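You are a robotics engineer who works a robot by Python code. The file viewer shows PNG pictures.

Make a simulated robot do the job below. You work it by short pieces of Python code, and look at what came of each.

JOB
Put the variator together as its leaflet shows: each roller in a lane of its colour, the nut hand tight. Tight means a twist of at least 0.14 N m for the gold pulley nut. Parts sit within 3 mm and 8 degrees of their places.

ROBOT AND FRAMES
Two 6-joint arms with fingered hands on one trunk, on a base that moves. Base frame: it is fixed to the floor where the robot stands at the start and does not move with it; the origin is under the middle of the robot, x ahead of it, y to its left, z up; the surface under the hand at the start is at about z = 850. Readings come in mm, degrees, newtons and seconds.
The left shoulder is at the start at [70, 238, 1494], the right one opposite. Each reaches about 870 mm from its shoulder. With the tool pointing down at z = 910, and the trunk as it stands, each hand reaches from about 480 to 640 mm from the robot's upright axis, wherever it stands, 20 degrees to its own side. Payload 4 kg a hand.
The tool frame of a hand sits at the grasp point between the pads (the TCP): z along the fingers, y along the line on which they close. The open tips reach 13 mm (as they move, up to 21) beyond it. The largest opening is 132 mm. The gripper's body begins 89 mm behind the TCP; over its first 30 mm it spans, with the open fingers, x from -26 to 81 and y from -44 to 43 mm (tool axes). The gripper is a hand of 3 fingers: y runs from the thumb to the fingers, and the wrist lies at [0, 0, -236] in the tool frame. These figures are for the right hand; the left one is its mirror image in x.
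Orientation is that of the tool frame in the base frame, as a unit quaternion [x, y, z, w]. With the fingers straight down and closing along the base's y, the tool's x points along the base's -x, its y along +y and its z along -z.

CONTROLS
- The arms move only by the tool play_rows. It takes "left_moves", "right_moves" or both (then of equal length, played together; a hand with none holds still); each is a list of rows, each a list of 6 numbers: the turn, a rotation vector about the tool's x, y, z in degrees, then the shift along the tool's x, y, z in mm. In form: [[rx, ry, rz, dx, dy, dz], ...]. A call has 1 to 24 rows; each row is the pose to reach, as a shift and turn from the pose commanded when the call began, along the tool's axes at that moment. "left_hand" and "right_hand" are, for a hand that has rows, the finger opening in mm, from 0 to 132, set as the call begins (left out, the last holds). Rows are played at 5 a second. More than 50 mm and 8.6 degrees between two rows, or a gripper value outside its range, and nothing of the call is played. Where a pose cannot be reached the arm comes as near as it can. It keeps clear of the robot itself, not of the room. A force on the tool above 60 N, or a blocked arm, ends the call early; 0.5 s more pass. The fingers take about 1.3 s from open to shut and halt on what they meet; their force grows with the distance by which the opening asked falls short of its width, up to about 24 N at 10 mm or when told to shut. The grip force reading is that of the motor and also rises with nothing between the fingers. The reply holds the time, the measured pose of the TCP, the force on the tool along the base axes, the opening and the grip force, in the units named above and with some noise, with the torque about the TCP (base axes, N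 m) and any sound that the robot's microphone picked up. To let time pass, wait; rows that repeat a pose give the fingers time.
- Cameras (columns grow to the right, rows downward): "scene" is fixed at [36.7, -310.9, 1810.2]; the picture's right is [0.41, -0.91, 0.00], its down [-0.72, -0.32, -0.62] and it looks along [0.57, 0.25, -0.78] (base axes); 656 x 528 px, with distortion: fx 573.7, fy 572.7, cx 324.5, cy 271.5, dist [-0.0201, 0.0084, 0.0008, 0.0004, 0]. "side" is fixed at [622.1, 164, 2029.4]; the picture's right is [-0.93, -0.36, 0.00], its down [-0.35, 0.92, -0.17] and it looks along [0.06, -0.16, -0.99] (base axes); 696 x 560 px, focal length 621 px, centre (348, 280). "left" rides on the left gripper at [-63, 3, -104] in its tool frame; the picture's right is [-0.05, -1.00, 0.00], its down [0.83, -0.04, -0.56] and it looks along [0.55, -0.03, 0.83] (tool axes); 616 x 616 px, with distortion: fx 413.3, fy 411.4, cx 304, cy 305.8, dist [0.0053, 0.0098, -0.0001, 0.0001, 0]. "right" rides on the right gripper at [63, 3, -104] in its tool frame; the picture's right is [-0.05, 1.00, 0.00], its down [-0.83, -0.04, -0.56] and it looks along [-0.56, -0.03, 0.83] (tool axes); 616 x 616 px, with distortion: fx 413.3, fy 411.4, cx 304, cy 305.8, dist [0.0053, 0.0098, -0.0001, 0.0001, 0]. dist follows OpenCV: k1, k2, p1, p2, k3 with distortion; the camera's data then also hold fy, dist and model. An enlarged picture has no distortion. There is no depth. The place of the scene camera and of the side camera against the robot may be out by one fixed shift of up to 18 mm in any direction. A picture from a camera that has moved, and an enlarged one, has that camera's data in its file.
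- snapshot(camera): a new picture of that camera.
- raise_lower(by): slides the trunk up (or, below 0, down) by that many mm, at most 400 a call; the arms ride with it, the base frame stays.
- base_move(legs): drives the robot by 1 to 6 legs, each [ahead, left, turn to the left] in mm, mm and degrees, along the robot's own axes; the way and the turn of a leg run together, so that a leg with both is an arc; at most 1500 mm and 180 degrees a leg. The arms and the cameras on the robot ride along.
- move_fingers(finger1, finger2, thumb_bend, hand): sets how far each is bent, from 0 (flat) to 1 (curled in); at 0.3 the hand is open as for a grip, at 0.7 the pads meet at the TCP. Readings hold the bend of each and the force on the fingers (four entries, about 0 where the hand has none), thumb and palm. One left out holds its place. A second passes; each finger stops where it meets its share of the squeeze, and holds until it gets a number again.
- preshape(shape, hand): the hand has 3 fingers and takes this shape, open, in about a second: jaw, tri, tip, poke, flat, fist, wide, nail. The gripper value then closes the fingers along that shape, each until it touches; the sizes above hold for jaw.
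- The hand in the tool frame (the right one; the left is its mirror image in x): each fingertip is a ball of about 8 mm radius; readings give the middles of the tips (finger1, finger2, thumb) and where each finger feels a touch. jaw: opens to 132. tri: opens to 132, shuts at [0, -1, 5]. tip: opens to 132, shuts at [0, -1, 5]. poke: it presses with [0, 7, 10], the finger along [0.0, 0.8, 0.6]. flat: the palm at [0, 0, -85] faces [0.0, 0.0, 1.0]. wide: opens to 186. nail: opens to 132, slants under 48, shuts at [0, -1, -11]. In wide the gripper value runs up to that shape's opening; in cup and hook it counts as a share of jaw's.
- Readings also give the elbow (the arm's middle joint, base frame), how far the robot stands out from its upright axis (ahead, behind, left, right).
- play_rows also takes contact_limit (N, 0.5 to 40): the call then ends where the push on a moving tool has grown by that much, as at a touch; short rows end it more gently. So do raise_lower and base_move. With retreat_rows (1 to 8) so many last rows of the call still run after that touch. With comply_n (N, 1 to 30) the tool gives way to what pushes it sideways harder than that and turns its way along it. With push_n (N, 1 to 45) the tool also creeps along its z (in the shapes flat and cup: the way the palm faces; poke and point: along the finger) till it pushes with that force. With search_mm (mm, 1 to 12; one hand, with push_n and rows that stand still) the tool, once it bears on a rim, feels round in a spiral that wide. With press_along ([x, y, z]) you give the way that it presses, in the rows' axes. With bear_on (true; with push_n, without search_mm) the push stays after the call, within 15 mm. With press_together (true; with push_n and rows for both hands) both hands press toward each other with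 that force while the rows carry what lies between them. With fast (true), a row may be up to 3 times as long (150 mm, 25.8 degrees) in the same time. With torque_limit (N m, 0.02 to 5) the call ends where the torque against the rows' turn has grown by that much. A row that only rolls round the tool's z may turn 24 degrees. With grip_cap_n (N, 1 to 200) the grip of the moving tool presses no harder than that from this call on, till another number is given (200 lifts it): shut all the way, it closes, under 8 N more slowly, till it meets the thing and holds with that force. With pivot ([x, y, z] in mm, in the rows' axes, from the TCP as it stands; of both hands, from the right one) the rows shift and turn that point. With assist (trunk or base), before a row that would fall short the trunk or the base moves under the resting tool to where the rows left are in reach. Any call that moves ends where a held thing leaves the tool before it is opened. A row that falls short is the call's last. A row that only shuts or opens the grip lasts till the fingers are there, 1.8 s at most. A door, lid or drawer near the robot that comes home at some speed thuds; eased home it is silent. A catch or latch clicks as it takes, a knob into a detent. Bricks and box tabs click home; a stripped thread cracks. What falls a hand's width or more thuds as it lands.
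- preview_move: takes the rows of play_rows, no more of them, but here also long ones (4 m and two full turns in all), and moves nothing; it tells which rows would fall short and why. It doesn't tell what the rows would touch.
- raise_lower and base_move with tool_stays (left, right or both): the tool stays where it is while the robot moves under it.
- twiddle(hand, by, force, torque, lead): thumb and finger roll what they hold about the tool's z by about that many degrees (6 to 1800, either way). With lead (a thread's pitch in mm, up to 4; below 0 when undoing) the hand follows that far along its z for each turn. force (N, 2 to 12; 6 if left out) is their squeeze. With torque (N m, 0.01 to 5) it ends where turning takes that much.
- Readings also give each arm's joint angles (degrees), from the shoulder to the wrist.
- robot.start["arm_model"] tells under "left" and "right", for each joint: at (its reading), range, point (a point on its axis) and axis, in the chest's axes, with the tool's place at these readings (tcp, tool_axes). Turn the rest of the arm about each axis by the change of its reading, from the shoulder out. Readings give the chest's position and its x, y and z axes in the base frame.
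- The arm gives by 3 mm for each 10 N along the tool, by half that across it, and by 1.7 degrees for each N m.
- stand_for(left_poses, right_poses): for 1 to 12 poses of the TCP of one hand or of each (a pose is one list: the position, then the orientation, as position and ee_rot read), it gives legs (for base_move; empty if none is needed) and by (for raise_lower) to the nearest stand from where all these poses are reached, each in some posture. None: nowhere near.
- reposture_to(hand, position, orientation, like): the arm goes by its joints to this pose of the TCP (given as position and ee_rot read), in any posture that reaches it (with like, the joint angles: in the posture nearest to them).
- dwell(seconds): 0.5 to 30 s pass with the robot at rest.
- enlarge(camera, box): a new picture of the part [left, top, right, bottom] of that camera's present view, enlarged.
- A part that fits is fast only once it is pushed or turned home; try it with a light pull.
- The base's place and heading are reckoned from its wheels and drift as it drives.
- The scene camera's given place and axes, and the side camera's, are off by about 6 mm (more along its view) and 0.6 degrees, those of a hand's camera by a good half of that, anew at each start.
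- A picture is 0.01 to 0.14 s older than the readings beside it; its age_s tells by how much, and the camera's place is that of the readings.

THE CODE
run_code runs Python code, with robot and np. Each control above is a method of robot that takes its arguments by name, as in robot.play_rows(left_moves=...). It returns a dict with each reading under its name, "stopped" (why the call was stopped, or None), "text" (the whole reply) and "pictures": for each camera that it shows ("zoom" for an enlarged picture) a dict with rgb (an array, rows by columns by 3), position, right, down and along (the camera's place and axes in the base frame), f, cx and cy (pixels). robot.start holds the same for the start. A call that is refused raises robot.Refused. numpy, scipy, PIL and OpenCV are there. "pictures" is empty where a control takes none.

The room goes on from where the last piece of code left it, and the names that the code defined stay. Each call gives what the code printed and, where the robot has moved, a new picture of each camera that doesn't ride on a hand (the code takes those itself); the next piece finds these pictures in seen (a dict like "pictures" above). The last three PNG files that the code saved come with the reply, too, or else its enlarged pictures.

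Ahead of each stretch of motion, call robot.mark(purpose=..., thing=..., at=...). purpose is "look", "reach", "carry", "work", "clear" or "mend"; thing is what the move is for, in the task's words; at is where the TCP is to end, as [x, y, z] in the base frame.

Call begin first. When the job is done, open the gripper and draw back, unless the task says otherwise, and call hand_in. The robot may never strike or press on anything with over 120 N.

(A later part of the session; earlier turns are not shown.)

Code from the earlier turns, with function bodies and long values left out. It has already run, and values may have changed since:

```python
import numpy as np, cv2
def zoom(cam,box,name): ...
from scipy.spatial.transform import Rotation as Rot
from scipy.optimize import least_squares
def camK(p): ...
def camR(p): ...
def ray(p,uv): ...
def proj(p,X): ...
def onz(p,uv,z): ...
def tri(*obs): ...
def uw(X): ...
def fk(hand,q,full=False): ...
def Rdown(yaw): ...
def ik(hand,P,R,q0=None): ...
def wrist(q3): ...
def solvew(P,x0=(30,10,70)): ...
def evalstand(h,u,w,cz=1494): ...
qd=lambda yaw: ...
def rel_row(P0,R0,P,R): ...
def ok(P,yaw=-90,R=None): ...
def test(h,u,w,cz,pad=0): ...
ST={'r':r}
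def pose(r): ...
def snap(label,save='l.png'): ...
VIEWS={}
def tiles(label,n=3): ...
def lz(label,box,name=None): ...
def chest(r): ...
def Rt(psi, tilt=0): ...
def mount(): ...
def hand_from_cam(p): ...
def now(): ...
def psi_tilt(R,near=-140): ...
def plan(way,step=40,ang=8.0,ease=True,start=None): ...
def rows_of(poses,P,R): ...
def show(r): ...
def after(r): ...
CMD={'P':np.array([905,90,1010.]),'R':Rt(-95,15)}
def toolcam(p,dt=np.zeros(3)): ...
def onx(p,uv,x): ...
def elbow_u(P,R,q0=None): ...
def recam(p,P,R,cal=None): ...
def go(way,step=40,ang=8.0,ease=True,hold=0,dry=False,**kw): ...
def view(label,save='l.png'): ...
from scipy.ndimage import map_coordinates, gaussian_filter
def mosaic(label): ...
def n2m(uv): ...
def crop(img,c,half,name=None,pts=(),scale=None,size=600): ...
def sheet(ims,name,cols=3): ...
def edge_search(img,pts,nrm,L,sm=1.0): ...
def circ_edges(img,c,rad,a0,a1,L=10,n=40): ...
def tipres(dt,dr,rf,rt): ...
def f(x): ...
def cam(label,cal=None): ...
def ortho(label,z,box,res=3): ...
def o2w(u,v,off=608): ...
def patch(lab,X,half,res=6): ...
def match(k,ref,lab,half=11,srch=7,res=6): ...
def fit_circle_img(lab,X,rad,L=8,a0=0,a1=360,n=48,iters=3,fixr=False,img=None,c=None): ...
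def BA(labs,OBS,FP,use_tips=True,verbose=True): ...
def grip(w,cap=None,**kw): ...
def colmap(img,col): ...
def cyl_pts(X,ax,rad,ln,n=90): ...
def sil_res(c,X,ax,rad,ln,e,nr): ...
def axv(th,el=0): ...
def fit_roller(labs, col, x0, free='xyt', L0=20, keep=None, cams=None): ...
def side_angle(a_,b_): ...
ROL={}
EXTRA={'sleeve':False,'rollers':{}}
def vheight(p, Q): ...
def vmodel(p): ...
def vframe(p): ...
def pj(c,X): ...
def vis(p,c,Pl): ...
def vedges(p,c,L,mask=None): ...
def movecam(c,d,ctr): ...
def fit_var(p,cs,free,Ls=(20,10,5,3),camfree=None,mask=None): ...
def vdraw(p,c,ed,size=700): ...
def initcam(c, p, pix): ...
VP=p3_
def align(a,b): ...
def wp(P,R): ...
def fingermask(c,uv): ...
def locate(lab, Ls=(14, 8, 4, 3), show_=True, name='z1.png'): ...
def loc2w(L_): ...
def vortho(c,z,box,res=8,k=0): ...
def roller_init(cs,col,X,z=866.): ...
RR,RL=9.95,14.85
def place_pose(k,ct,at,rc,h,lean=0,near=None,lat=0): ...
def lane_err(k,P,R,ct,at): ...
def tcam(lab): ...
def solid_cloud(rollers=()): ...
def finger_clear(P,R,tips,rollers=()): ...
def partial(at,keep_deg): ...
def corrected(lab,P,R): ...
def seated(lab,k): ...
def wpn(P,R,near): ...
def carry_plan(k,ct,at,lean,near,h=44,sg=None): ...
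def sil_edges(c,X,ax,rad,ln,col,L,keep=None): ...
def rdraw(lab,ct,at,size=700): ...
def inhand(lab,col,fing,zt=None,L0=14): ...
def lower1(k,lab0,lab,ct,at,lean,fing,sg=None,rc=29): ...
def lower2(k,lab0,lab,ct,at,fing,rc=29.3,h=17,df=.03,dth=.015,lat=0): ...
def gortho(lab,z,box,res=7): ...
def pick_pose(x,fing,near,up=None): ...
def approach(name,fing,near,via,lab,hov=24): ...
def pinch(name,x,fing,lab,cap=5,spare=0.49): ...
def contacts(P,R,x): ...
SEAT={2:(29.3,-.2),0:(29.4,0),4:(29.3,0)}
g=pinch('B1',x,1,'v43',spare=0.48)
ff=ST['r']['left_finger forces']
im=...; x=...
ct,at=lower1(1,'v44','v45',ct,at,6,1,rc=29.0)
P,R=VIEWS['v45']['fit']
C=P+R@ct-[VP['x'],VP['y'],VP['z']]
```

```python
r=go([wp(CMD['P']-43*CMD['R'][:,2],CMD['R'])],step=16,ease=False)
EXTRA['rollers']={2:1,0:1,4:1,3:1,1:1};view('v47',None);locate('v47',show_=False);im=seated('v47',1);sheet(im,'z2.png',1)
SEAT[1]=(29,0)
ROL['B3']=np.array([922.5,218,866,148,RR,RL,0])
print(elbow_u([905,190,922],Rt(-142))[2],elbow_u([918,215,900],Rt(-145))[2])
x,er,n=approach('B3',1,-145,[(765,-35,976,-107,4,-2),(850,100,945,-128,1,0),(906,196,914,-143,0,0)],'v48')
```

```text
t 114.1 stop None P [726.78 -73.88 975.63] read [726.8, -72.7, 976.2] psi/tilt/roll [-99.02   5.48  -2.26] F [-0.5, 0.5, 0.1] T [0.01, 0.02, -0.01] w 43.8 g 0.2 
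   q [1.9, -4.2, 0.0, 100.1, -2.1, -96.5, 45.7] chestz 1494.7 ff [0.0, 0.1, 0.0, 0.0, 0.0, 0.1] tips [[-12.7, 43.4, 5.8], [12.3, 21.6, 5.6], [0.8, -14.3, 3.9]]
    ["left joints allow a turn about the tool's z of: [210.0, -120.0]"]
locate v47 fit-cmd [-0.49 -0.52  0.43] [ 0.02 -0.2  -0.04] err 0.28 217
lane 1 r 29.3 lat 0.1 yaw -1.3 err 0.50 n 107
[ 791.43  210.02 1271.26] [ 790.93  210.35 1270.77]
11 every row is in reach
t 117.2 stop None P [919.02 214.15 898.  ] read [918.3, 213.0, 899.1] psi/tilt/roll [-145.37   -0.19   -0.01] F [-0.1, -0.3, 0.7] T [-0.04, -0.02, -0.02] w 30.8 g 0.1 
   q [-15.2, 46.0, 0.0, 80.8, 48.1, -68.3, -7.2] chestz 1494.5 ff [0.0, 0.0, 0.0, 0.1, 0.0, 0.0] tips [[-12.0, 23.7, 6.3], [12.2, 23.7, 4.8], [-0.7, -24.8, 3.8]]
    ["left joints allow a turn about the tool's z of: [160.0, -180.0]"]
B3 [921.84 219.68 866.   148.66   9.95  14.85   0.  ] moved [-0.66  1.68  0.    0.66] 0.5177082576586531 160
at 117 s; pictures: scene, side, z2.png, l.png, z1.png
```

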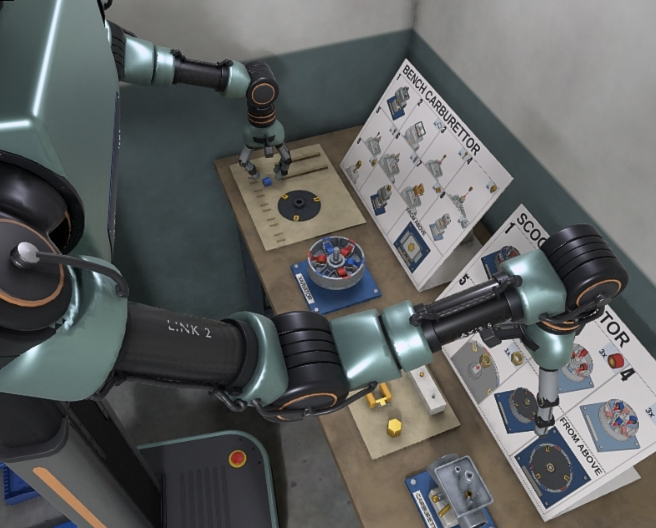

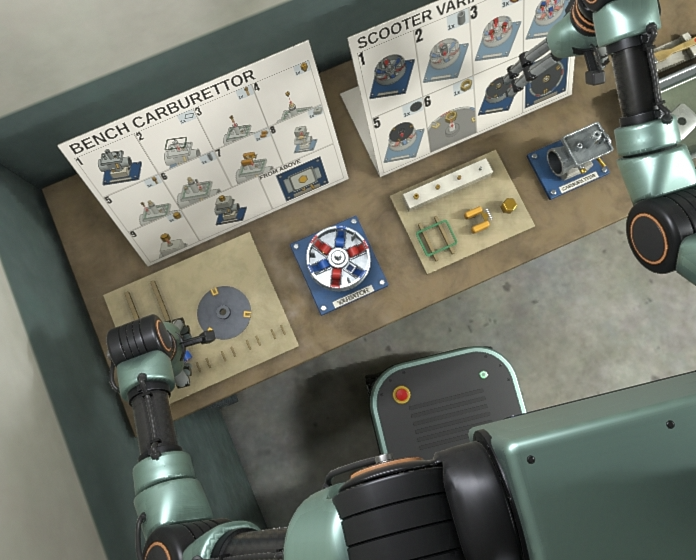

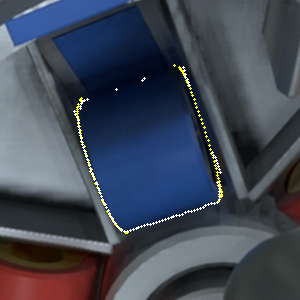

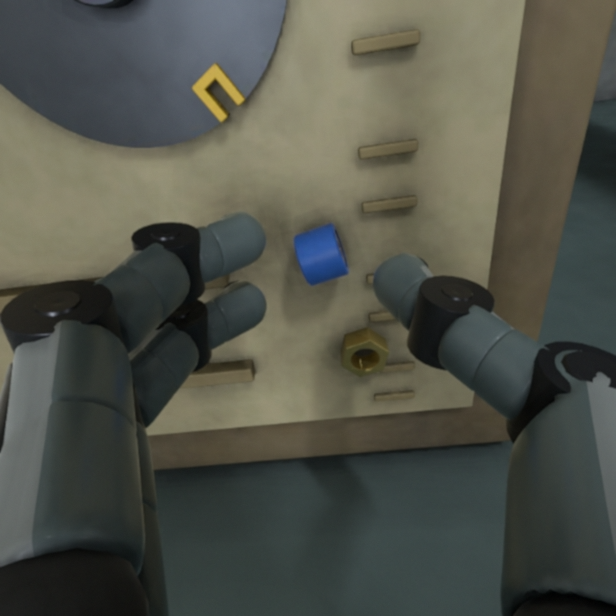

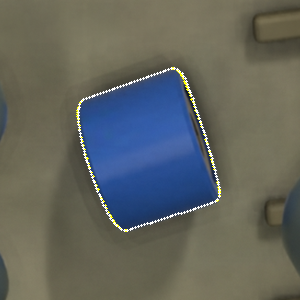

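```python
g=pinch('B3',x,1,'v49',spare=0.48)
ff=ST['r']['left_finger forces']
if g is not None and min(ff[1],ff[4])>1.2:
    ct,at=g;zt=ct[2]
    hv,fin=carry_plan(5,ct,at,6,-220)
    x,y,z=CMD['P'];cur=wp(CMD['P'],CMD['R'])
    w_=[(x-3,y-3,z+26,cur[3]-2,0,0),(800,90,958,-182,3,-1),(hv[0]+16,hv[1]+22,hv[2]+14,hv[3]+5,hv[4],hv[5]),hv]
    if go(w_+[fin],dry=True):
        robot.mark(purpose='carry',thing='blue roller',at=[float(v) for v in fin[:3]])
        r=go(w_,step=32);view('v50')
        P,R=locate('v50');ct,at,im=inhand('v50','B',1,zt=zt);rdraw('v50',ct,at).save('z2.png');lane_err(5,P,R,ct,at)
```

```text
t 118.4 stop None P [917.77 216.65 874.5 ] read [917.9, 213.6, 875.7] psi/tilt/roll [-144.92   -0.17    0.21] F [0.3, 0.9, -0.7] T [0.0, -0.03, 0.01] w 30.8 g 0.0 
   q [-12.8, 42.4, 0.0, 75.6, 45.5, -66.8, -10.0] chestz 1494.5 ff [0.0, 0.0, 0.0, 0.1, 0.0, 0.0] tips [[-12.0, 23.7, 6.3], [12.2, 23.7, 4.8], [-0.7, -24.8, 3.8]]
    ["left joints allow a turn about the tool's z of: [160.0, -180.0]"]
in tool [ 6.43  0.12 10.  ] 0.6426239972481957 160
t 120.7 stop None P [917.84 216.73 874.63] read [918.1, 213.6, 875.9] psi/tilt/roll [-144.93   -0.2     0.18] F [0.6, -0.1, -0.8] T [0.0, 0.01, -0.02] w 39.1 g 2.6 
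   q [-12.8, 42.5, 0.0, 75.7, 45.5, -66.8, -10.0] chestz 1494.5 ff [0.1, 2.3, 0.1, 0.1, 2.4, 0.0] tips [[-11.7, 40.4, 5.7], [12.1, 15.4, 7.2], [0.3, -11.8, 4.0]]
[0.5, 0.65, 0.68]
in hand [5.86 1.15 8.8 ] skew 26.3 el 3.0 err 0.2 126 mid [6.2 1.8 5.6]
[ 691.89  -32.03  958.92 -221.13    5.38   -2.65] [{np.str_('rim'): 3.4}, {np.str_('wall'): 1.1, np.str_('roller0'): 2.3}, {np.str_('wall'): 2.5, np.str_('roller4'): 0.7, np.str_('hub'): 4.8, np.str_('rib'): 2.4}]
12 every row is in reach
t 124.2 stop None P [691.95 -35.48 959.  ] read [691.8, -36.3, 959.3] psi/tilt/roll [-221.01    5.19   -2.67] F [-0.1, -1.0, -0.9] T [0.0, 0.0, 0.01] w 41.0 g 1.8 
   q [-0.4, -4.2, 0.0, 99.6, -0.4, -103.5, -75.7] chestz 1495.6 ff [0.0, 2.5, 0.0, 0.1, 2.3, 0.0] tips [[-12.2, 42.7, 5.8], [12.1, 15.4, 7.2], [0.3, -11.8, 4.0]]
    ["left joints allow a turn about the tool's z of: [90.0, -240.0]"]
locate v50 fit-cmd [-0.88 -1.93  0.08] [-0.23 -0.15 -0.37] err 0.24 231
in hand [5.71 1.19 8.8 ] skew 26.4 el 3.8 err 0.23 112 mid [6.2 1.8 5.6]
roller in lane 5 : r 29.48 lat 2.09 h 44.12 yaw -0.4 el -3.6
tips in lane [[63.5, 31.3, 50.7], [29.9, 17.7, 45.8], [28.1, -12.0, 48.8]]
at 124 s; pictures: scene, side, l.png, z1.png, z2.png
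```

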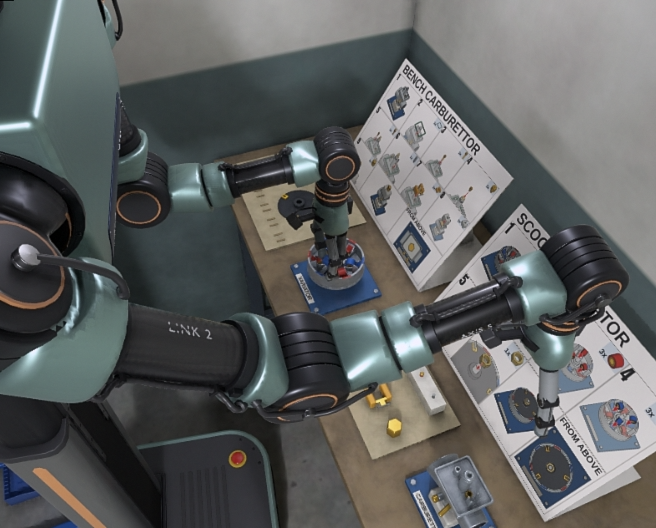

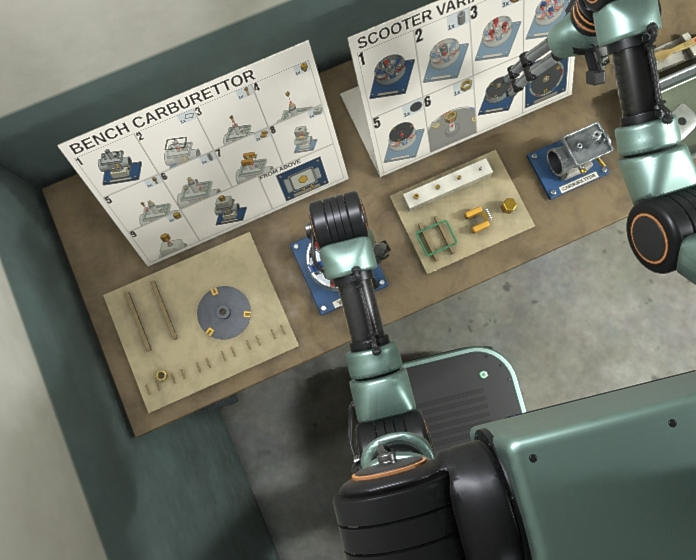

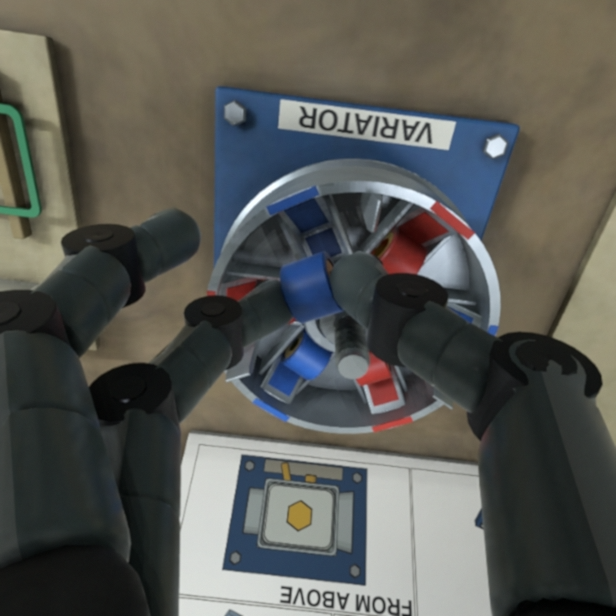

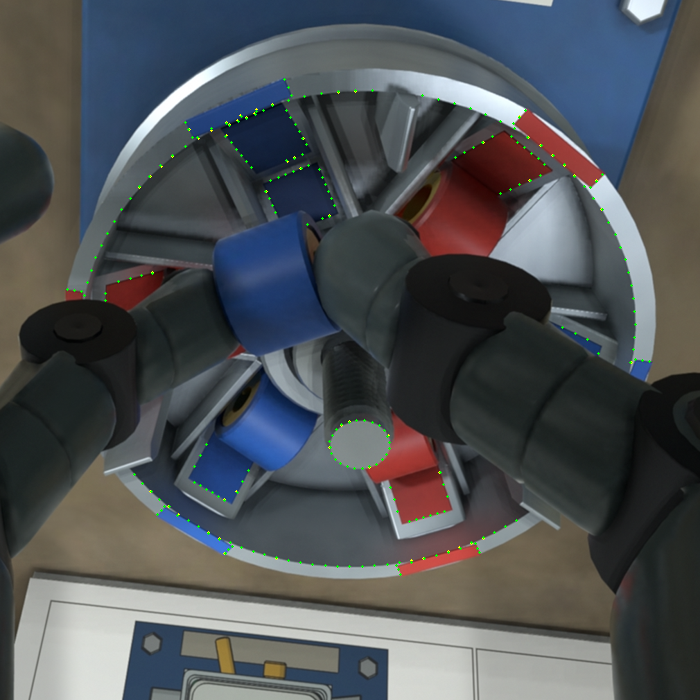

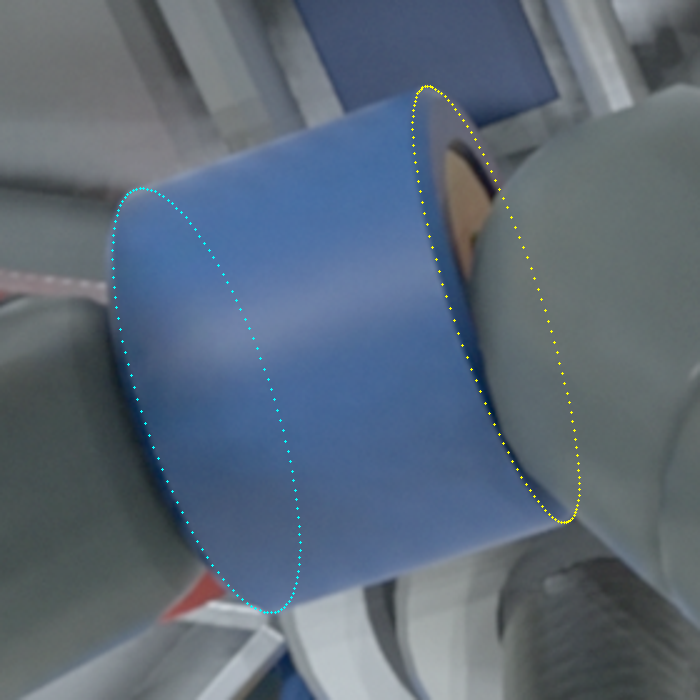

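```python
ct,at=lower1(5,'v50','v51',ct,at,6,1,rc=29.6)
P,R=VIEWS['v51']['fit'];C=P+R@ct-[VP['x'],VP['y'],VP['z']]
if abs(C@axv(VP['ph']+390))<1.8 and max(ST['r']['left_finger forces'])<3.5: print(lower2(5,'v51','v52',ct,at,1,rc=29.8,h=17.5,dth=.01))
```

```text
t 125.3 stop None P [693.83 -31.27 938.61] read [692.8, -31.9, 937.8] psi/tilt/roll [-220.52    5.53   -3.11] F [-0.6, 0.0, -0.6] T [0.01, 0.03, 0.02] w 41.0 g 1.4 
   q [-0.8, -3.0, 0.0, 96.3, 1.4, -99.9, -75.0] chestz 1495.6 ff [0.0, 2.3, 0.0, 0.0, 2.3, 0.1] tips [[-12.2, 42.7, 5.8], [12.1, 15.4, 7.2], [0.3, -11.8, 4.0]]
    ["left joints allow a turn about the tool's z of: [90.0, -240.0]"]
locate v51 fit-cmd [ 0.17 -0.78  0.08] [ 0.13 -0.02 -0.21] err 0.26 187
in hand [5.6  1.07 8.8 ] skew 27.7 el 5.3 err 0.27 124 mid [6.2 1.8 5.6]
roller in lane 5 : r 28.94 lat -1.61 h 23.47 yaw 1.2 el -4.9
tips in lane [[62.6, 28.0, 30.4], [29.2, 14.1, 25.2], [27.6, -15.5, 28.0]]
step [-1.24 -1.33 -5.97]
t 126.1 stop None P [691.78 -32.8  931.14] read [692.1, -33.6, 932.4] psi/tilt/roll [-220.45    5.5    -3.14] F [-0.3, 0.6, -0.2] T [-0.01, 0.02, 0.01] w 41.0 g 2.1 
   q [-0.6, -3.3, 0.0, 95.1, 1.1, -98.8, -75.1] chestz 1495.6 ff [0.1, 2.3, 0.0, 0.1, 2.3, 0.0] tips [[-12.2, 42.7, 5.8], [12.1, 15.4, 7.2], [0.3, -11.8, 4.0]]
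    ["left joints allow a turn about the tool's z of: [90.0, -240.0]"]
locate v52 fit-cmd [ 0.18 -1.08 -0.11] [ 0.13 -0.01 -0.53] err 0.31 179
roller in lane 5 : r 29.72 lat 0.28 h 17.31 yaw 1.2 el -4.9
tips in lane [[63.4, 29.9, 24.3], [30.0, 16.0, 19.1], [28.3, -13.6, 21.9]]
[0.49, 0.65, 0.68]
t 127.4 stop None P [691.69 -32.85 931.36] read [691.9, -33.7, 932.5] psi/tilt/roll [-220.45    5.48   -3.15] F [0.0, 0.7, 0.0] T [-0.01, 0.0, 0.03] w 43.4 g 0.1 
   q [-0.6, -3.3, 0.0, 95.1, 1.0, -98.8, -75.1] chestz 1495.6 ff [0.0, 0.0, 0.0, 0.1, 0.0, 0.0] tips [[-12.1, 44.2, 6.6], [12.7, 20.1, 5.7], [-0.6, -13.8, 4.0]]
[0.48, 0.62, 0.67]
True
at 127 s; pictures: scene, side, z1.png, l.png
```

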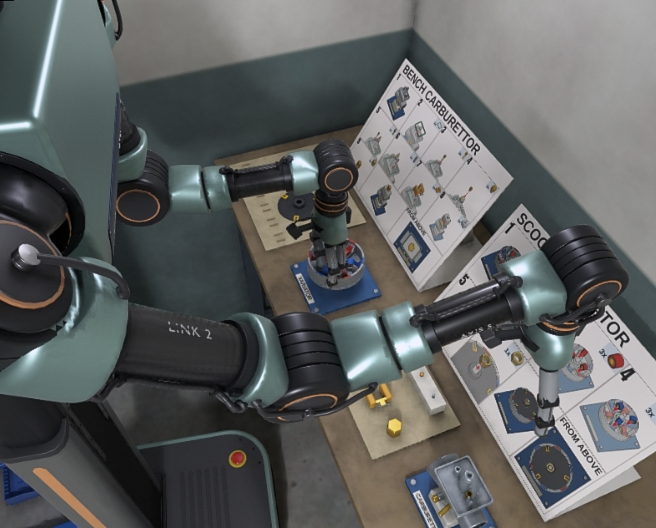

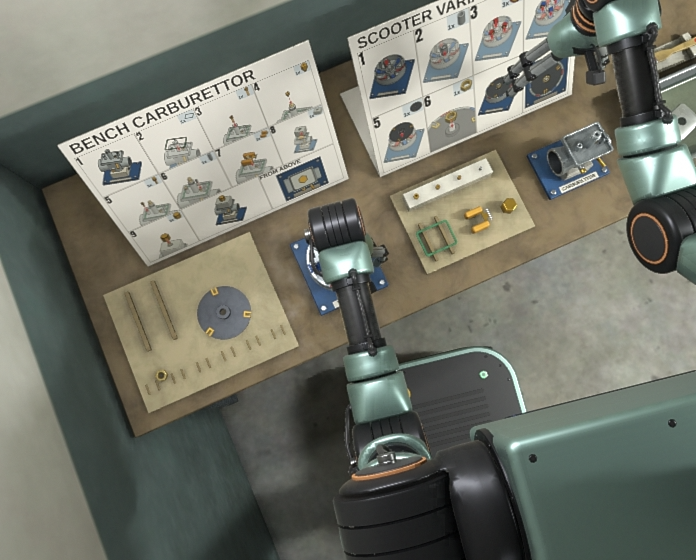

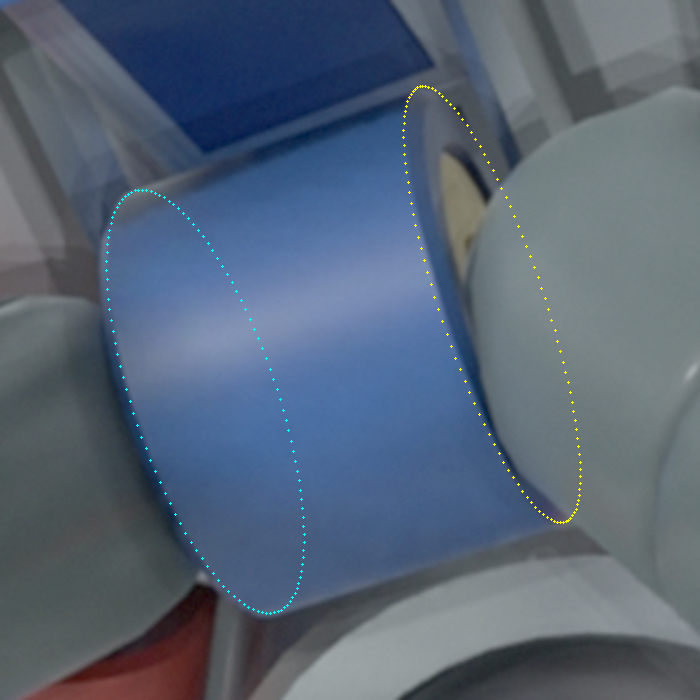

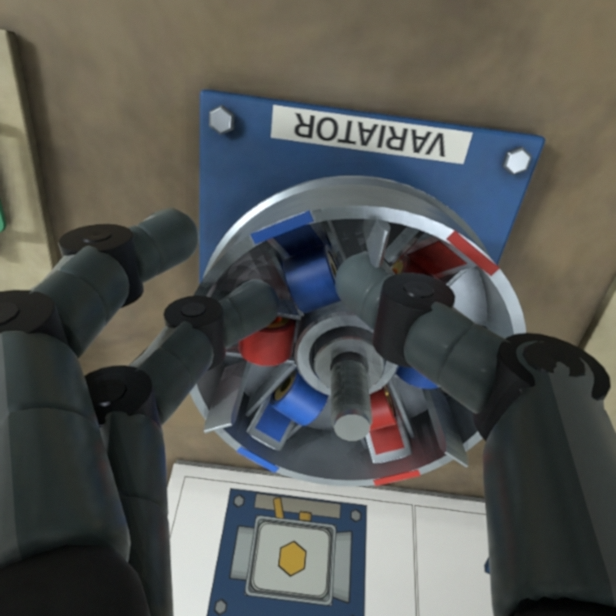

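```python
def fit_circ3d(labs,X,rad,a0=0,a1=360,L=8):
    X=np.array(X,float)
    for it in range(3):
        ed=[]
        for l in labs:
            c=cam(l);an=np.radians(np.linspace(a0,a1,72,endpoint=False));D=np.c_[np.cos(an),np.sin(an),0*an]
            pts=pj(c,X+rad*D);tg=pj(c,X+rad*D+.01*np.c_[-D[:,1],D[:,0],0*an])-pts;nr=np.c_[tg[:,1],-tg[:,0]];nr/=np.linalg.norm(nr,axis=1)[:,None]
            e,g=edge_search(c['rgb'],pts,nr,L if it==0 else 4);ed.append((c,D,e,nr,g>1))
        s=least_squares(lambda x:np.concatenate([((pj(c,x[:3]+x[3]*D)-e)*nr).sum(1)[k] for c,D,e,nr,k in ed]),np.r_[X,rad],loss='cauchy',f_scale=.7)
        X,rad=s.x[:3],s.x[3]
    return X,rad,np.median(abs(s.fun))
print(fit_circ3d(['v0','v1'],[890,117,870],6.6),fit_circ3d(['v0','v1'],[890,117,870],12.5),fit_circ3d(['v0','v1'],[890.5,117.3,860],50.4))
c=cam('v42');crop((np.clip((c['rgb']/255.)**.6,0,1)*255).astype(np.uint8),n2m((255,385)),260,'z1.png',size=900)
c=cam('v8');crop((np.clip((c['rgb']/255.)**.6,0,1)*255).astype(np.uint8),n2m((344,418)),200,'z2.png',size=900)
sheet([gortho(l,862,[830,57,950,177],6) for l in['v1','v0']],'z3.png',2)
```

```text
(array([890.54, 117.02, 870.89]), np.float64(6.4845368268198404), np.float64(0.34280576504187005)) (array([890.46, 116.77, 870.4 ]), np.float64(12.684299519409468), np.float64(0.4177994854722691)) (array([890.36, 117.76, 858.04]), np.float64(50.79794180565329), np.float64(0.43873803732792277))
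at 127 s; pictures: z1.png, z2.png, z3.png
```

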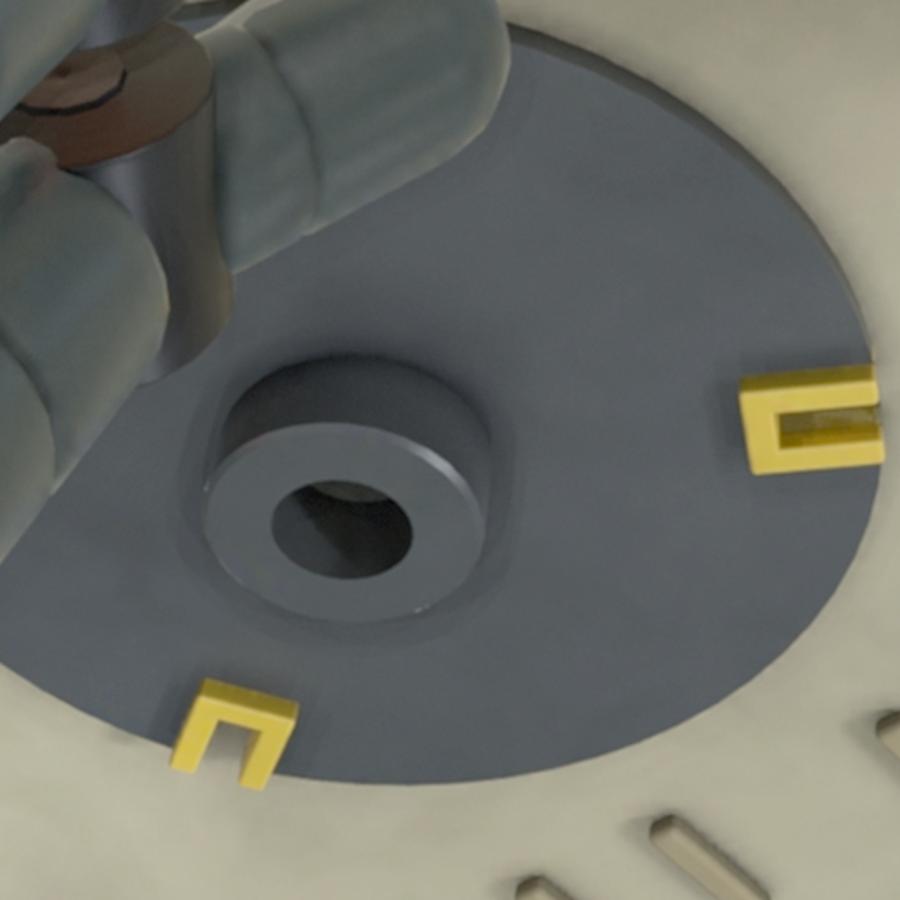

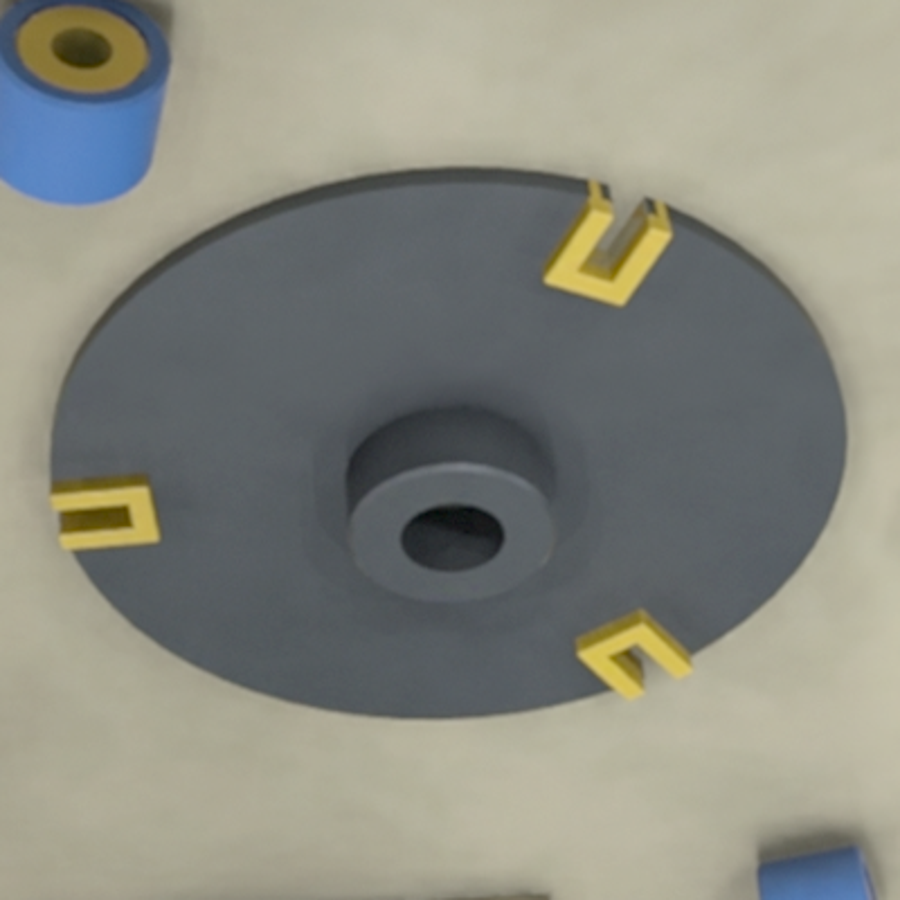

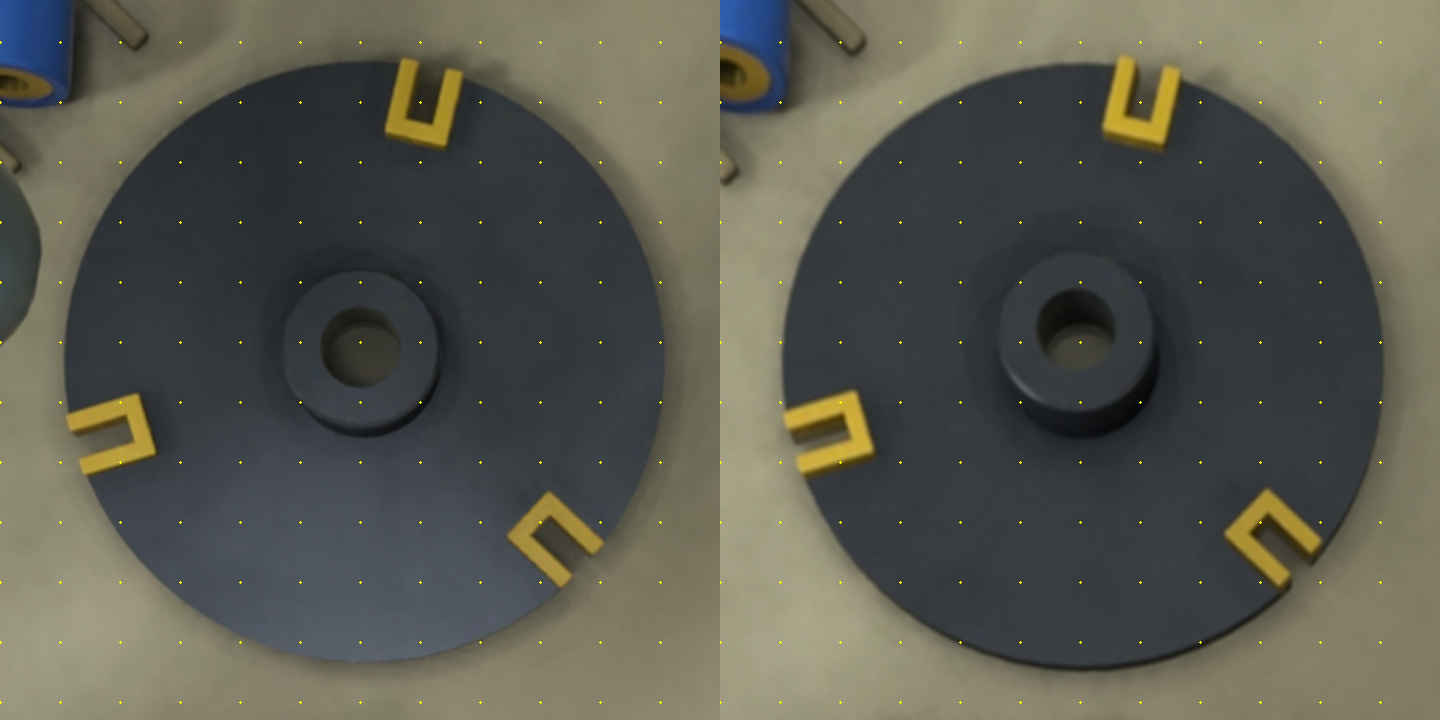

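```python
X1,e=tri((cam('v50'),n2m((216,86))),(cam('v52r') if 'fit' in VIEWS['v52r'] else cam('v6'),n2m((459,0)) if False else n2m((200,90)))) if False else (None,None)
Rv,tv=vframe(VP)
def tolocal(X): return (X-tv)@Rv
print(tolocal(tri((cam('v44'),n2m((313,45))),(cam('v6'),n2m((154,33))))[0]),tolocal(tri((cam('v50'),n2m((519,124))),(cam('v38'),n2m((151,188))))[0]),tolocal(tri((cam('v38'),n2m((440,54))),(cam('v13'),n2m((111,56))))[0]))
for l,uv in [('v50',(216,86)),('v50',(519,124)),('v44',(313,45)),('v38',(440,54)),('v38',(151,188)),('v6',(154,33))]: print(l,tolocal(onz(cam(l),n2m(uv),861)))
sheet([vortho(cam(l),-44.5,[-90,-100,90,90],3) for l in['v50','v44','v38','v6']],'z1.png',4)
```

```text
[ 69.97  74.33 -49.41] [-69.6  -75.03 -48.88] [-52.58 -60.62 398.58]
v50 [ 69.21 -75.13 -44.67]
v50 [-68.15 -75.48 -44.67]
v44 [ 69.66  74.   -44.67]
v38 [-69.54  73.78 -44.67]
v38 [-69.63 -72.69 -44.67]
v6 [ 69.98  72.73 -44.67]
at 127 s; pictures: none, as the robot has not moved
```

```python
vmodel0=vmodel
def vmodel(p):
    Pl,Tl,Nl,Ty=vmodel0(p)
    if 'bx' not in p: return Pl,Tl,Nl,Ty
    A,B,C,D=[Pl],[Tl],[Nl],[Ty];t=np.linspace(-.93,.93,30)
    for s in(-1,1):
        A.append(np.c_[s*p['bx']+0*t,t*p['by'],p['bz']+0*t]);B.append(np.tile([0,1.,0],(30,1)));C.append(np.tile([s,0,0.],(30,1)));D.append(np.array(['B']*30))
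        A.append(np.c_[t*p['bx'],s*p['by']+0*t,p['bz']+0*t]);B.append(np.tile([1.,0,0],(30,1)));C.append(np.tile([0,s,0.],(30,1)));D.append(np.array(['B']*30))
    return np.vstack(A),np.vstack(B),np.vstack(C),np.concatenate(D)
vis0=vis
def vis(p,c,Pl):
    Rv,tv=vframe(p);o=(c['position']-tv)@Rv;D=o-Pl;D/=np.linalg.norm(D,axis=1)[:,None];t=np.arange(1.5,130,.5)
    Q=Pl[:,None]+D[:,None]*t[None,:,None];h=vheight(p,Q);h=np.where((h<-10)&(np.hypot(Q[...,0],Q[...,1])<60)&(np.hypot(Q[...,0],Q[...,1])>20),-5,h)
    okk=~(h>Q[...,2]+.3).any(1)
    if 'bx' in p:
        b=Pl[:,2]<-40
        okk&=~(b&(((abs(Pl[:,0])>p['bx']-.01)&(np.sign(Pl[:,0])*o[0]>p['bx']))|((abs(Pl[:,1])>p['by']-.01)&(np.sign(Pl[:,1])*o[1]>p['by']))))
    return okk
EXTRA['rollers']={k:1 for k in range(6)}
pb=dict(VP,bx=70.,by=75.,bz=-48.5)
labs=['v6','v13','v20','v8','v32','v5']
pb,co,ed,er=fit_var(pb,[cam(l) for l in labs],['bx','by','bz'],Ls=(10,5,3),camfree={i:(1,.2) for i in range(len(labs))});print(pb['bx'],pb['by'],pb['bz'],er)
VP=pb
r=go([wp(CMD['P']-43*CMD['R'][:,2],CMD['R'])],step=16,ease=False)
view('v53',None);locate('v53',name='z2.png');im=seated('v53',5)
robot.mark(purpose='reach',thing='ramp plate',at=[890,117,873])
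Rp=Rt(-223);Pp=np.array([890.5,117.0,873])-Rp@[0,1.8,0]
w_=[(745,0,977,-221,4,-2),(850,88,935,-223,0,0),(*Pp[:2],900,-223,0,0)]
if go(w_,dry=True): r=go(w_,step=34,left_hand=46);view('v54')
zv2=zoom('side',[300,218,378,296],'z3.png')
```

```text
70.07124267312007 75.02439299888941 -46.59902585207401 0.21730952381819613
t 128.6 stop None P [695.28 -33.2  976.44] read [696.7, -33.2, 974.7] psi/tilt/roll [-219.91    5.61   -3.13] F [0.4, 0.0, -0.1] T [-0.03, -0.01, 0.01] w 44.2 g 0.1 
   q [0.2, -3.0, 0.0, 102.1, 1.5, -106.6, -74.3] chestz 1495.6 ff [0.1, 0.0, 0.0, 0.0, 0.0, 0.1] tips [[-12.1, 44.2, 6.6], [12.1, 20.8, 6.1], [-0.6, -13.8, 4.0]]
    ["left joints allow a turn about the tool's z of: [90.0, -240.0]"]
locate v53 fit-cmd [ 0.12 -0.45  0.85] [ 0.13  0.04 -0.32] err 0.22 244
lane 5 r 29.7 lat 0.6 yaw 0.7 err 0.45 n 97
8 every row is in reach
t 131.4 stop None P [892.3  117.56 900.11] read [892.9, 116.0, 899.6] psi/tilt/roll [-222.59    0.16   -0.16] F [-0.4, 0.5, 0.3] T [0.0, 0.0, 0.0] w 46.2 g 0.0 
   q [-3.6, 32.5, 0.0, 81.3, 33.2, -79.1, -82.2] chestz 1494.7 ff [0.1, 0.0, 0.1, 0.0, 0.0, 0.0] tips [[-11.9, 31.3, 6.3], [11.5, 31.0, 4.4], [0.1, -32.0, 4.4]]
    ["left joints allow a turn about the tool's z of: [90.0, -250.0]"]
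z3.png (560, 696, 3) {'position': array([ 622. ,  164. , 2029.4]), 'right': array([-0.93, -0.36,  0.  ]), 'down': array([-0.35,  0.92, -0.17]), 'along': array([ 0.06, -0.16, -0.99]), 'f': 4460.2, 'cx': 412.6, 'cy': 445.1, 'age_s': 0.062}
at 131 s; pictures: scene, side, z2.png, l.png, z3.png
```

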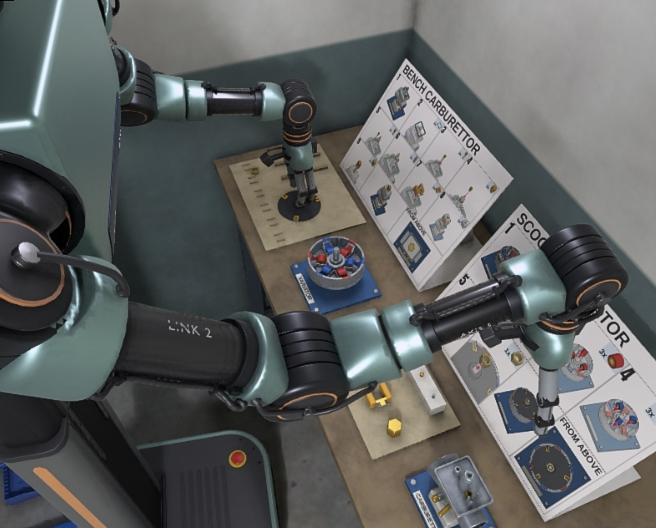

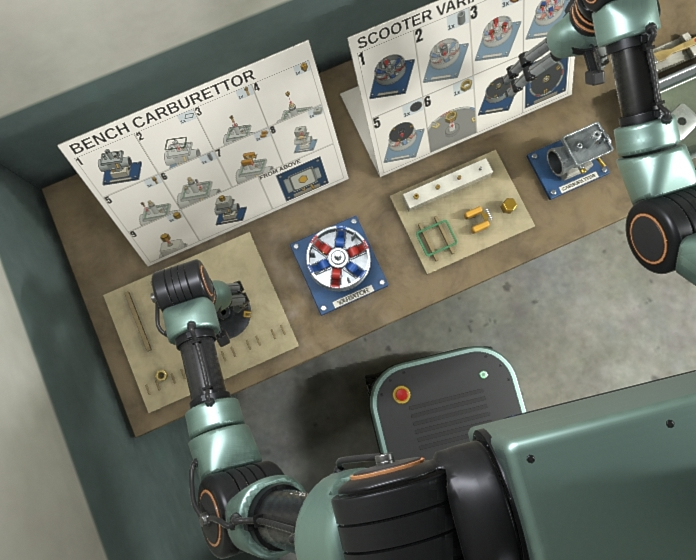

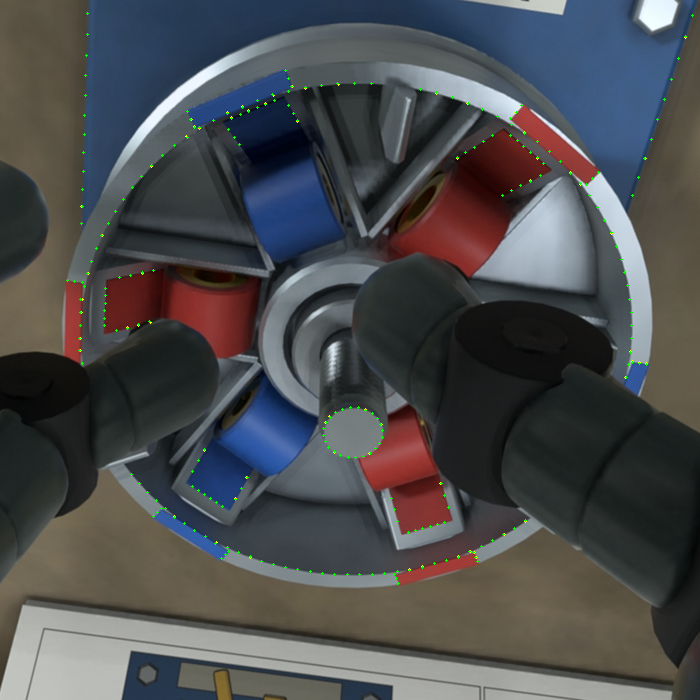

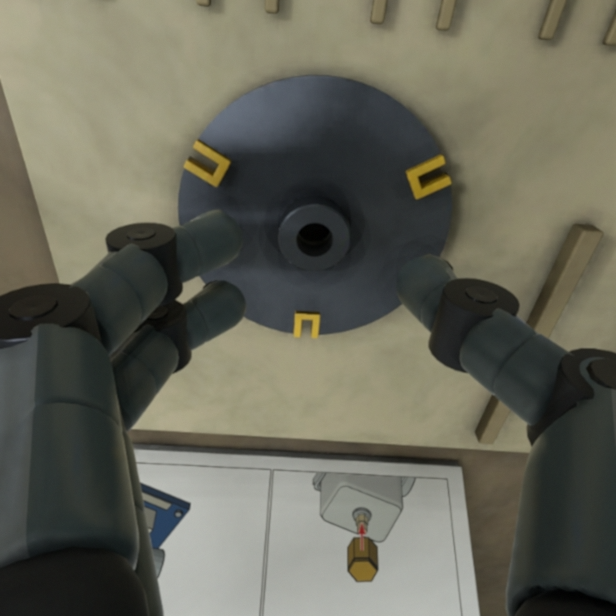

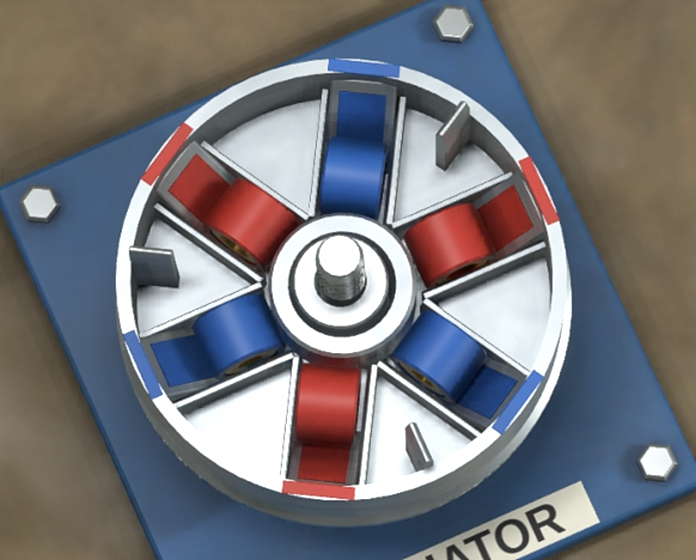

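```python
PP=dict(R=50.6,t=3.,zg=6.,gw=5.2,sw=2.3,g0=37.3,s0=40.3,rb=6.5,zh=15.,rh=12.6)
def pmodel(p,o):
    Ps,Ts,Ns,Ty=[],[],[],[]
    def add(P_,T_,N_,ty): Ps.append(P_);Ts.append(np.broadcast_to(T_,P_.shape));Ns.append(np.broadcast_to(N_,P_.shape));Ty.extend([ty]*len(P_))
    an=np.radians(np.arange(0,360,3.));an=an[abs((np.degrees(an)+60)%120-60)>10];c_,s_=np.cos(an),np.sin(an);N=np.c_[c_,s_,0*an]
    facing=((o-p['R']*N)*N).sum(1)>0
    add(np.c_[p['R']*c_,p['R']*s_,np.where(facing,.3,p['t']-.3)],np.c_[-s_,c_,0*an],N,'g')
    an=np.radians(np.arange(0,360,10.));c_,s_=np.cos(an),np.sin(an);add(np.c_[p['rb']*c_,p['rb']*s_,p['zh']+0*an],np.c_[-s_,c_,0*an],-np.c_[c_,s_,0*an],'g')
    for k in range(3):
        Rk=Rot.from_euler('z',120*k,degrees=True).as_matrix()
        def seg(A,B,N_,outer,n=8):
            A,B,N_=Rk@np.array(A,float),Rk@np.array(B,float),Rk@np.array(N_,float);t=np.linspace(.15,.85,n)[:,None];Q=A+t*(B-A)
            fac=(o-A)@N_>0;Q[:,2]=p['t'] if fac else p['zg']-.15
            add(Q,(B-A)/np.linalg.norm(B-A),N_,'Y' if(outer or not fac) else 'x')
        for s in(-1,1):
            seg((p['g0'],s*p['gw'],0),(50,s*p['gw'],0),(0,s,0),True);seg((p['s0'],s*p['sw'],0),(50,s*p['sw'],0),(0,-s,0),False)
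        seg((p['g0'],-p['gw'],0),(p['g0'],p['gw'],0),(-1,0,0),True);seg((p['s0'],-p['sw'],0),(p['s0'],p['sw'],0),(1,0,0),False,4)
    return np.vstack(Ps),np.vstack(Ts),np.vstack(Ns),np.array(Ty)
def fit_plate(c,T,Rp,p=None,free=(),dof=(0,1,2,3,4,5),Ls=(16,8,4,3),name='z1.png'):
    p=dict(PP if p is None else p);dof=list(dof)
    for L in Ls:
        o=(c['position']-T)@Rp;Pl,Tl,Nl,Ty=pmodel(p,o);W=Pl@Rp.T+T;uv=pj(c,W);tg=pj(c,W+.01*Tl@Rp.T)-uv;nr=np.c_[tg[:,1],-tg[:,0]];nr/=np.linalg.norm(nr,axis=1)[:,None]
        nr*=np.sign((nr*(pj(c,W+.01*Nl@Rp.T)-uv)).sum(1))[:,None]
        ts=np.arange(-L,L+.01,.5);Q=uv[:,None]+nr[:,None]*ts[None,:,None]
        prof=np.stack([map_coordinates(c['rgb'][...,k],[Q[...,1],Q[...,0]],order=1,output=np.float32) for k in range(3)],-1)
        sig=np.where((Ty=='Y')[:,None],prof[...,0]-prof[...,2],prof.mean(-1));g=-gaussian_filter(sig,(0,1.6),order=(0,1));g=np.where((Ty=='g')[:,None],abs(g),g)
        i=np.clip(g.argmax(1),1,len(ts)-2);k=np.arange(len(i));a_,b_,c_=g[k,i-1],g[k,i],g[k,i+1]
        t=ts[i]+.5*np.clip(.5*(a_-c_)/np.minimum(a_-2*b_+c_,-1e-6),-1,1);okk=(b_>1.5)&(abs(t)<L-.6)&(Ty!='x');e=uv+nr*t[:,None]
        def un(x):
            d=np.zeros(6);d[dof]=x[:len(dof)];q=dict(p);q.update(zip(free,x[len(dof):]));return T+d[:3],Rot.from_rotvec(d[3:]/50).as_matrix()@Rp,q
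        def f(x):
            T2,R2,q=un(x);return ((pj(c,pmodel(q,o)[0]@R2.T+T2)-e)*nr).sum(1)[okk]
        s=least_squares(f,np.r_[np.zeros(len(dof)),[p[k] for k in free]],loss='cauchy',f_scale=max(.7,L/6));T,Rp,p=un(s.x)
    if name: crop((np.clip((c['rgb']/255.)**.7,0,1)*255).astype(np.uint8),pj(c,T[None])[0],int(62*c['f']/((T-c['position'])@c['along'])),name,pts=[(pj(c,(pmodel(p,o)[0]@Rp.T+T)[okk]),'red'),(e[okk],'lime')],size=900)
    return T,Rp,p,float(np.median(abs(s.fun))),int(okk.sum())
Rz=lambda a:Rot.from_euler('z',a,degrees=True).as_matrix()
T,Rp,p,er,n=fit_plate(cam('v1'),np.array([890.5,117.3,856]),Rz(-43),dof=(0,1,5),free=('R','gw','sw','g0','s0'),name=None);print(T,Rot.from_matrix(Rp).as_euler('zyx',degrees=True),p,er,n)
PP=p
T,Rp,p,er,n=fit_plate(cam('v54'),T,Rp,dof=(0,1,2,5),Ls=(20,10,5));print(T,Rot.from_matrix(Rp).as_euler('zyx',degrees=True),er,n)
T2,Rp2,p,er,n=fit_plate(cam('v54'),T,Rp,free=('zg','gw','sw','g0','s0','rb','zh'),Ls=(6,4,3));print(T2,Rot.from_matrix(Rp2).as_euler('zyx',degrees=True),p,er,n)
```

```text
[890.42 117.56 856.  ] [-43.26   0.    -0.  ] {'R': np.float64(50.652507169580026), 't': 3.0, 'zg': 6.0, 'gw': np.float64(5.161136765333671), 'sw': np.float64(2.451161477157837), 'g0': np.float64(37.80245897217663), 's0': np.float64(40.459782920009566), 'rb': 6.5, 'zh': 15.0, 'rh': 12.6} 0.2248920492379548 229
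[890.33 118.4  856.33] [-43.58   0.    -0.  ] 1.083638125231447 203
[890.43 118.25 856.4 ] [-43.57  -0.37  -0.05] {'R': np.float64(50.652507169580026), 't': 3.0, 'zg': np.float64(5.320135092277961), 'gw': np.float64(5.295470630508844), 'sw': np.float64(2.3429723702677907), 'g0': np.float64(37.64363936220817), 's0': np.float64(40.54818336807933), 'rb': np.float64(6.534708133603651), 'zh': np.float64(13.072937040733095), 'rh': 12.6} 0.17651903878311617 206
at 131 s; pictures: z1.png
```

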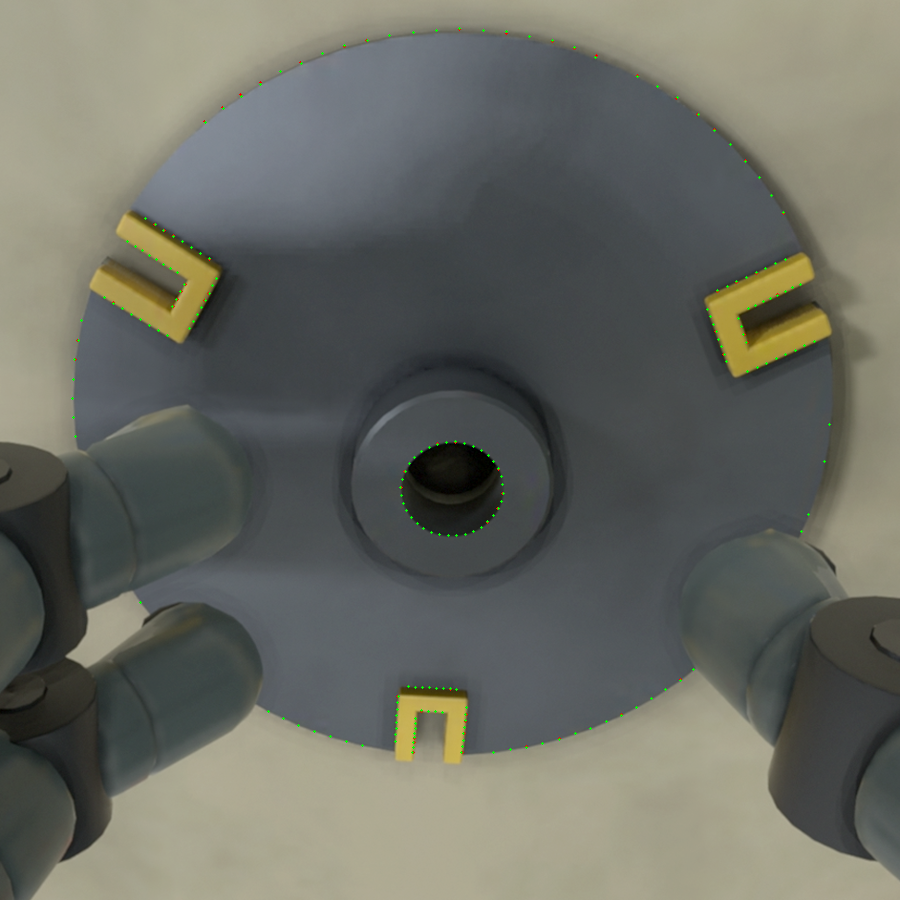

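```python
PP=p;PT_,PR_=T2,Rp2
r=after(robot.preshape(shape='nail',hand='left'))
Rp=Rt(-223.5);Pp=np.r_[T2[:2],885]-Rp@[0,1.5,0]
r=go([(*Pp,-223.5,0,0)],step=3,ease=False,left_hand=38,grip_cap_n=200);print(r['left_bend'])
view('v55')
z=zoom('scene',[265,150,345,230],'z1.png')
```

```text
t 132.3 stop None P [892.1  117.34 900.22] read [892.7, 115.9, 899.8] psi/tilt/roll [-222.59    0.16   -0.17] F [1.0, 0.7, 0.0] T [-0.03, 0.02, 0.0] w 130.1 g 0.0 
   q [-3.6, 32.5, 0.0, 81.4, 33.2, -79.1, -82.2] chestz 1494.7 ff [0.0, 0.1, 0.0, 0.0, 0.1, 0.1] tips [[-12.4, 71.7, 6.2], [11.7, 71.3, 6.2], [0.4, -73.0, 4.4]]
t 134.0 stop None P [892.98 118.75 885.65] read [892.5, 117.6, 886.2] psi/tilt/roll [-223.27    0.31   -0.11] F [-0.4, 0.1, 0.6] T [0.04, 0.0, -0.01] w 48.8 g 6.0 
   q [-2.7, 31.0, 0.0, 78.0, 32.0, -77.1, -84.3] chestz 1494.7 ff [0.0, 0.0, 0.0, 0.0, 0.0, 0.0] tips [[-12.6, 29.1, -10.5], [11.1, 28.6, -9.7], [0.2, -32.9, -8.4]]
    ["left joints allow a turn about the tool's z of: [80.0, -250.0]"]
[0.61, 0.62, 0.42]
z1.png (527, 656, 3) {'position': array([  36.6, -310.9, 1810.2]), 'right': array([ 0.41, -0.91,  0.  ]), 'down': array([-0.72, -0.32, -0.62]), 'along': array([ 0.57,  0.25, -0.78]), 'f': 3765.2, 'cx': 456.0, 'cy': 800.0, 'age_s': 0.078}
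at 134 s; pictures: scene, side, l.png, z1.png
```

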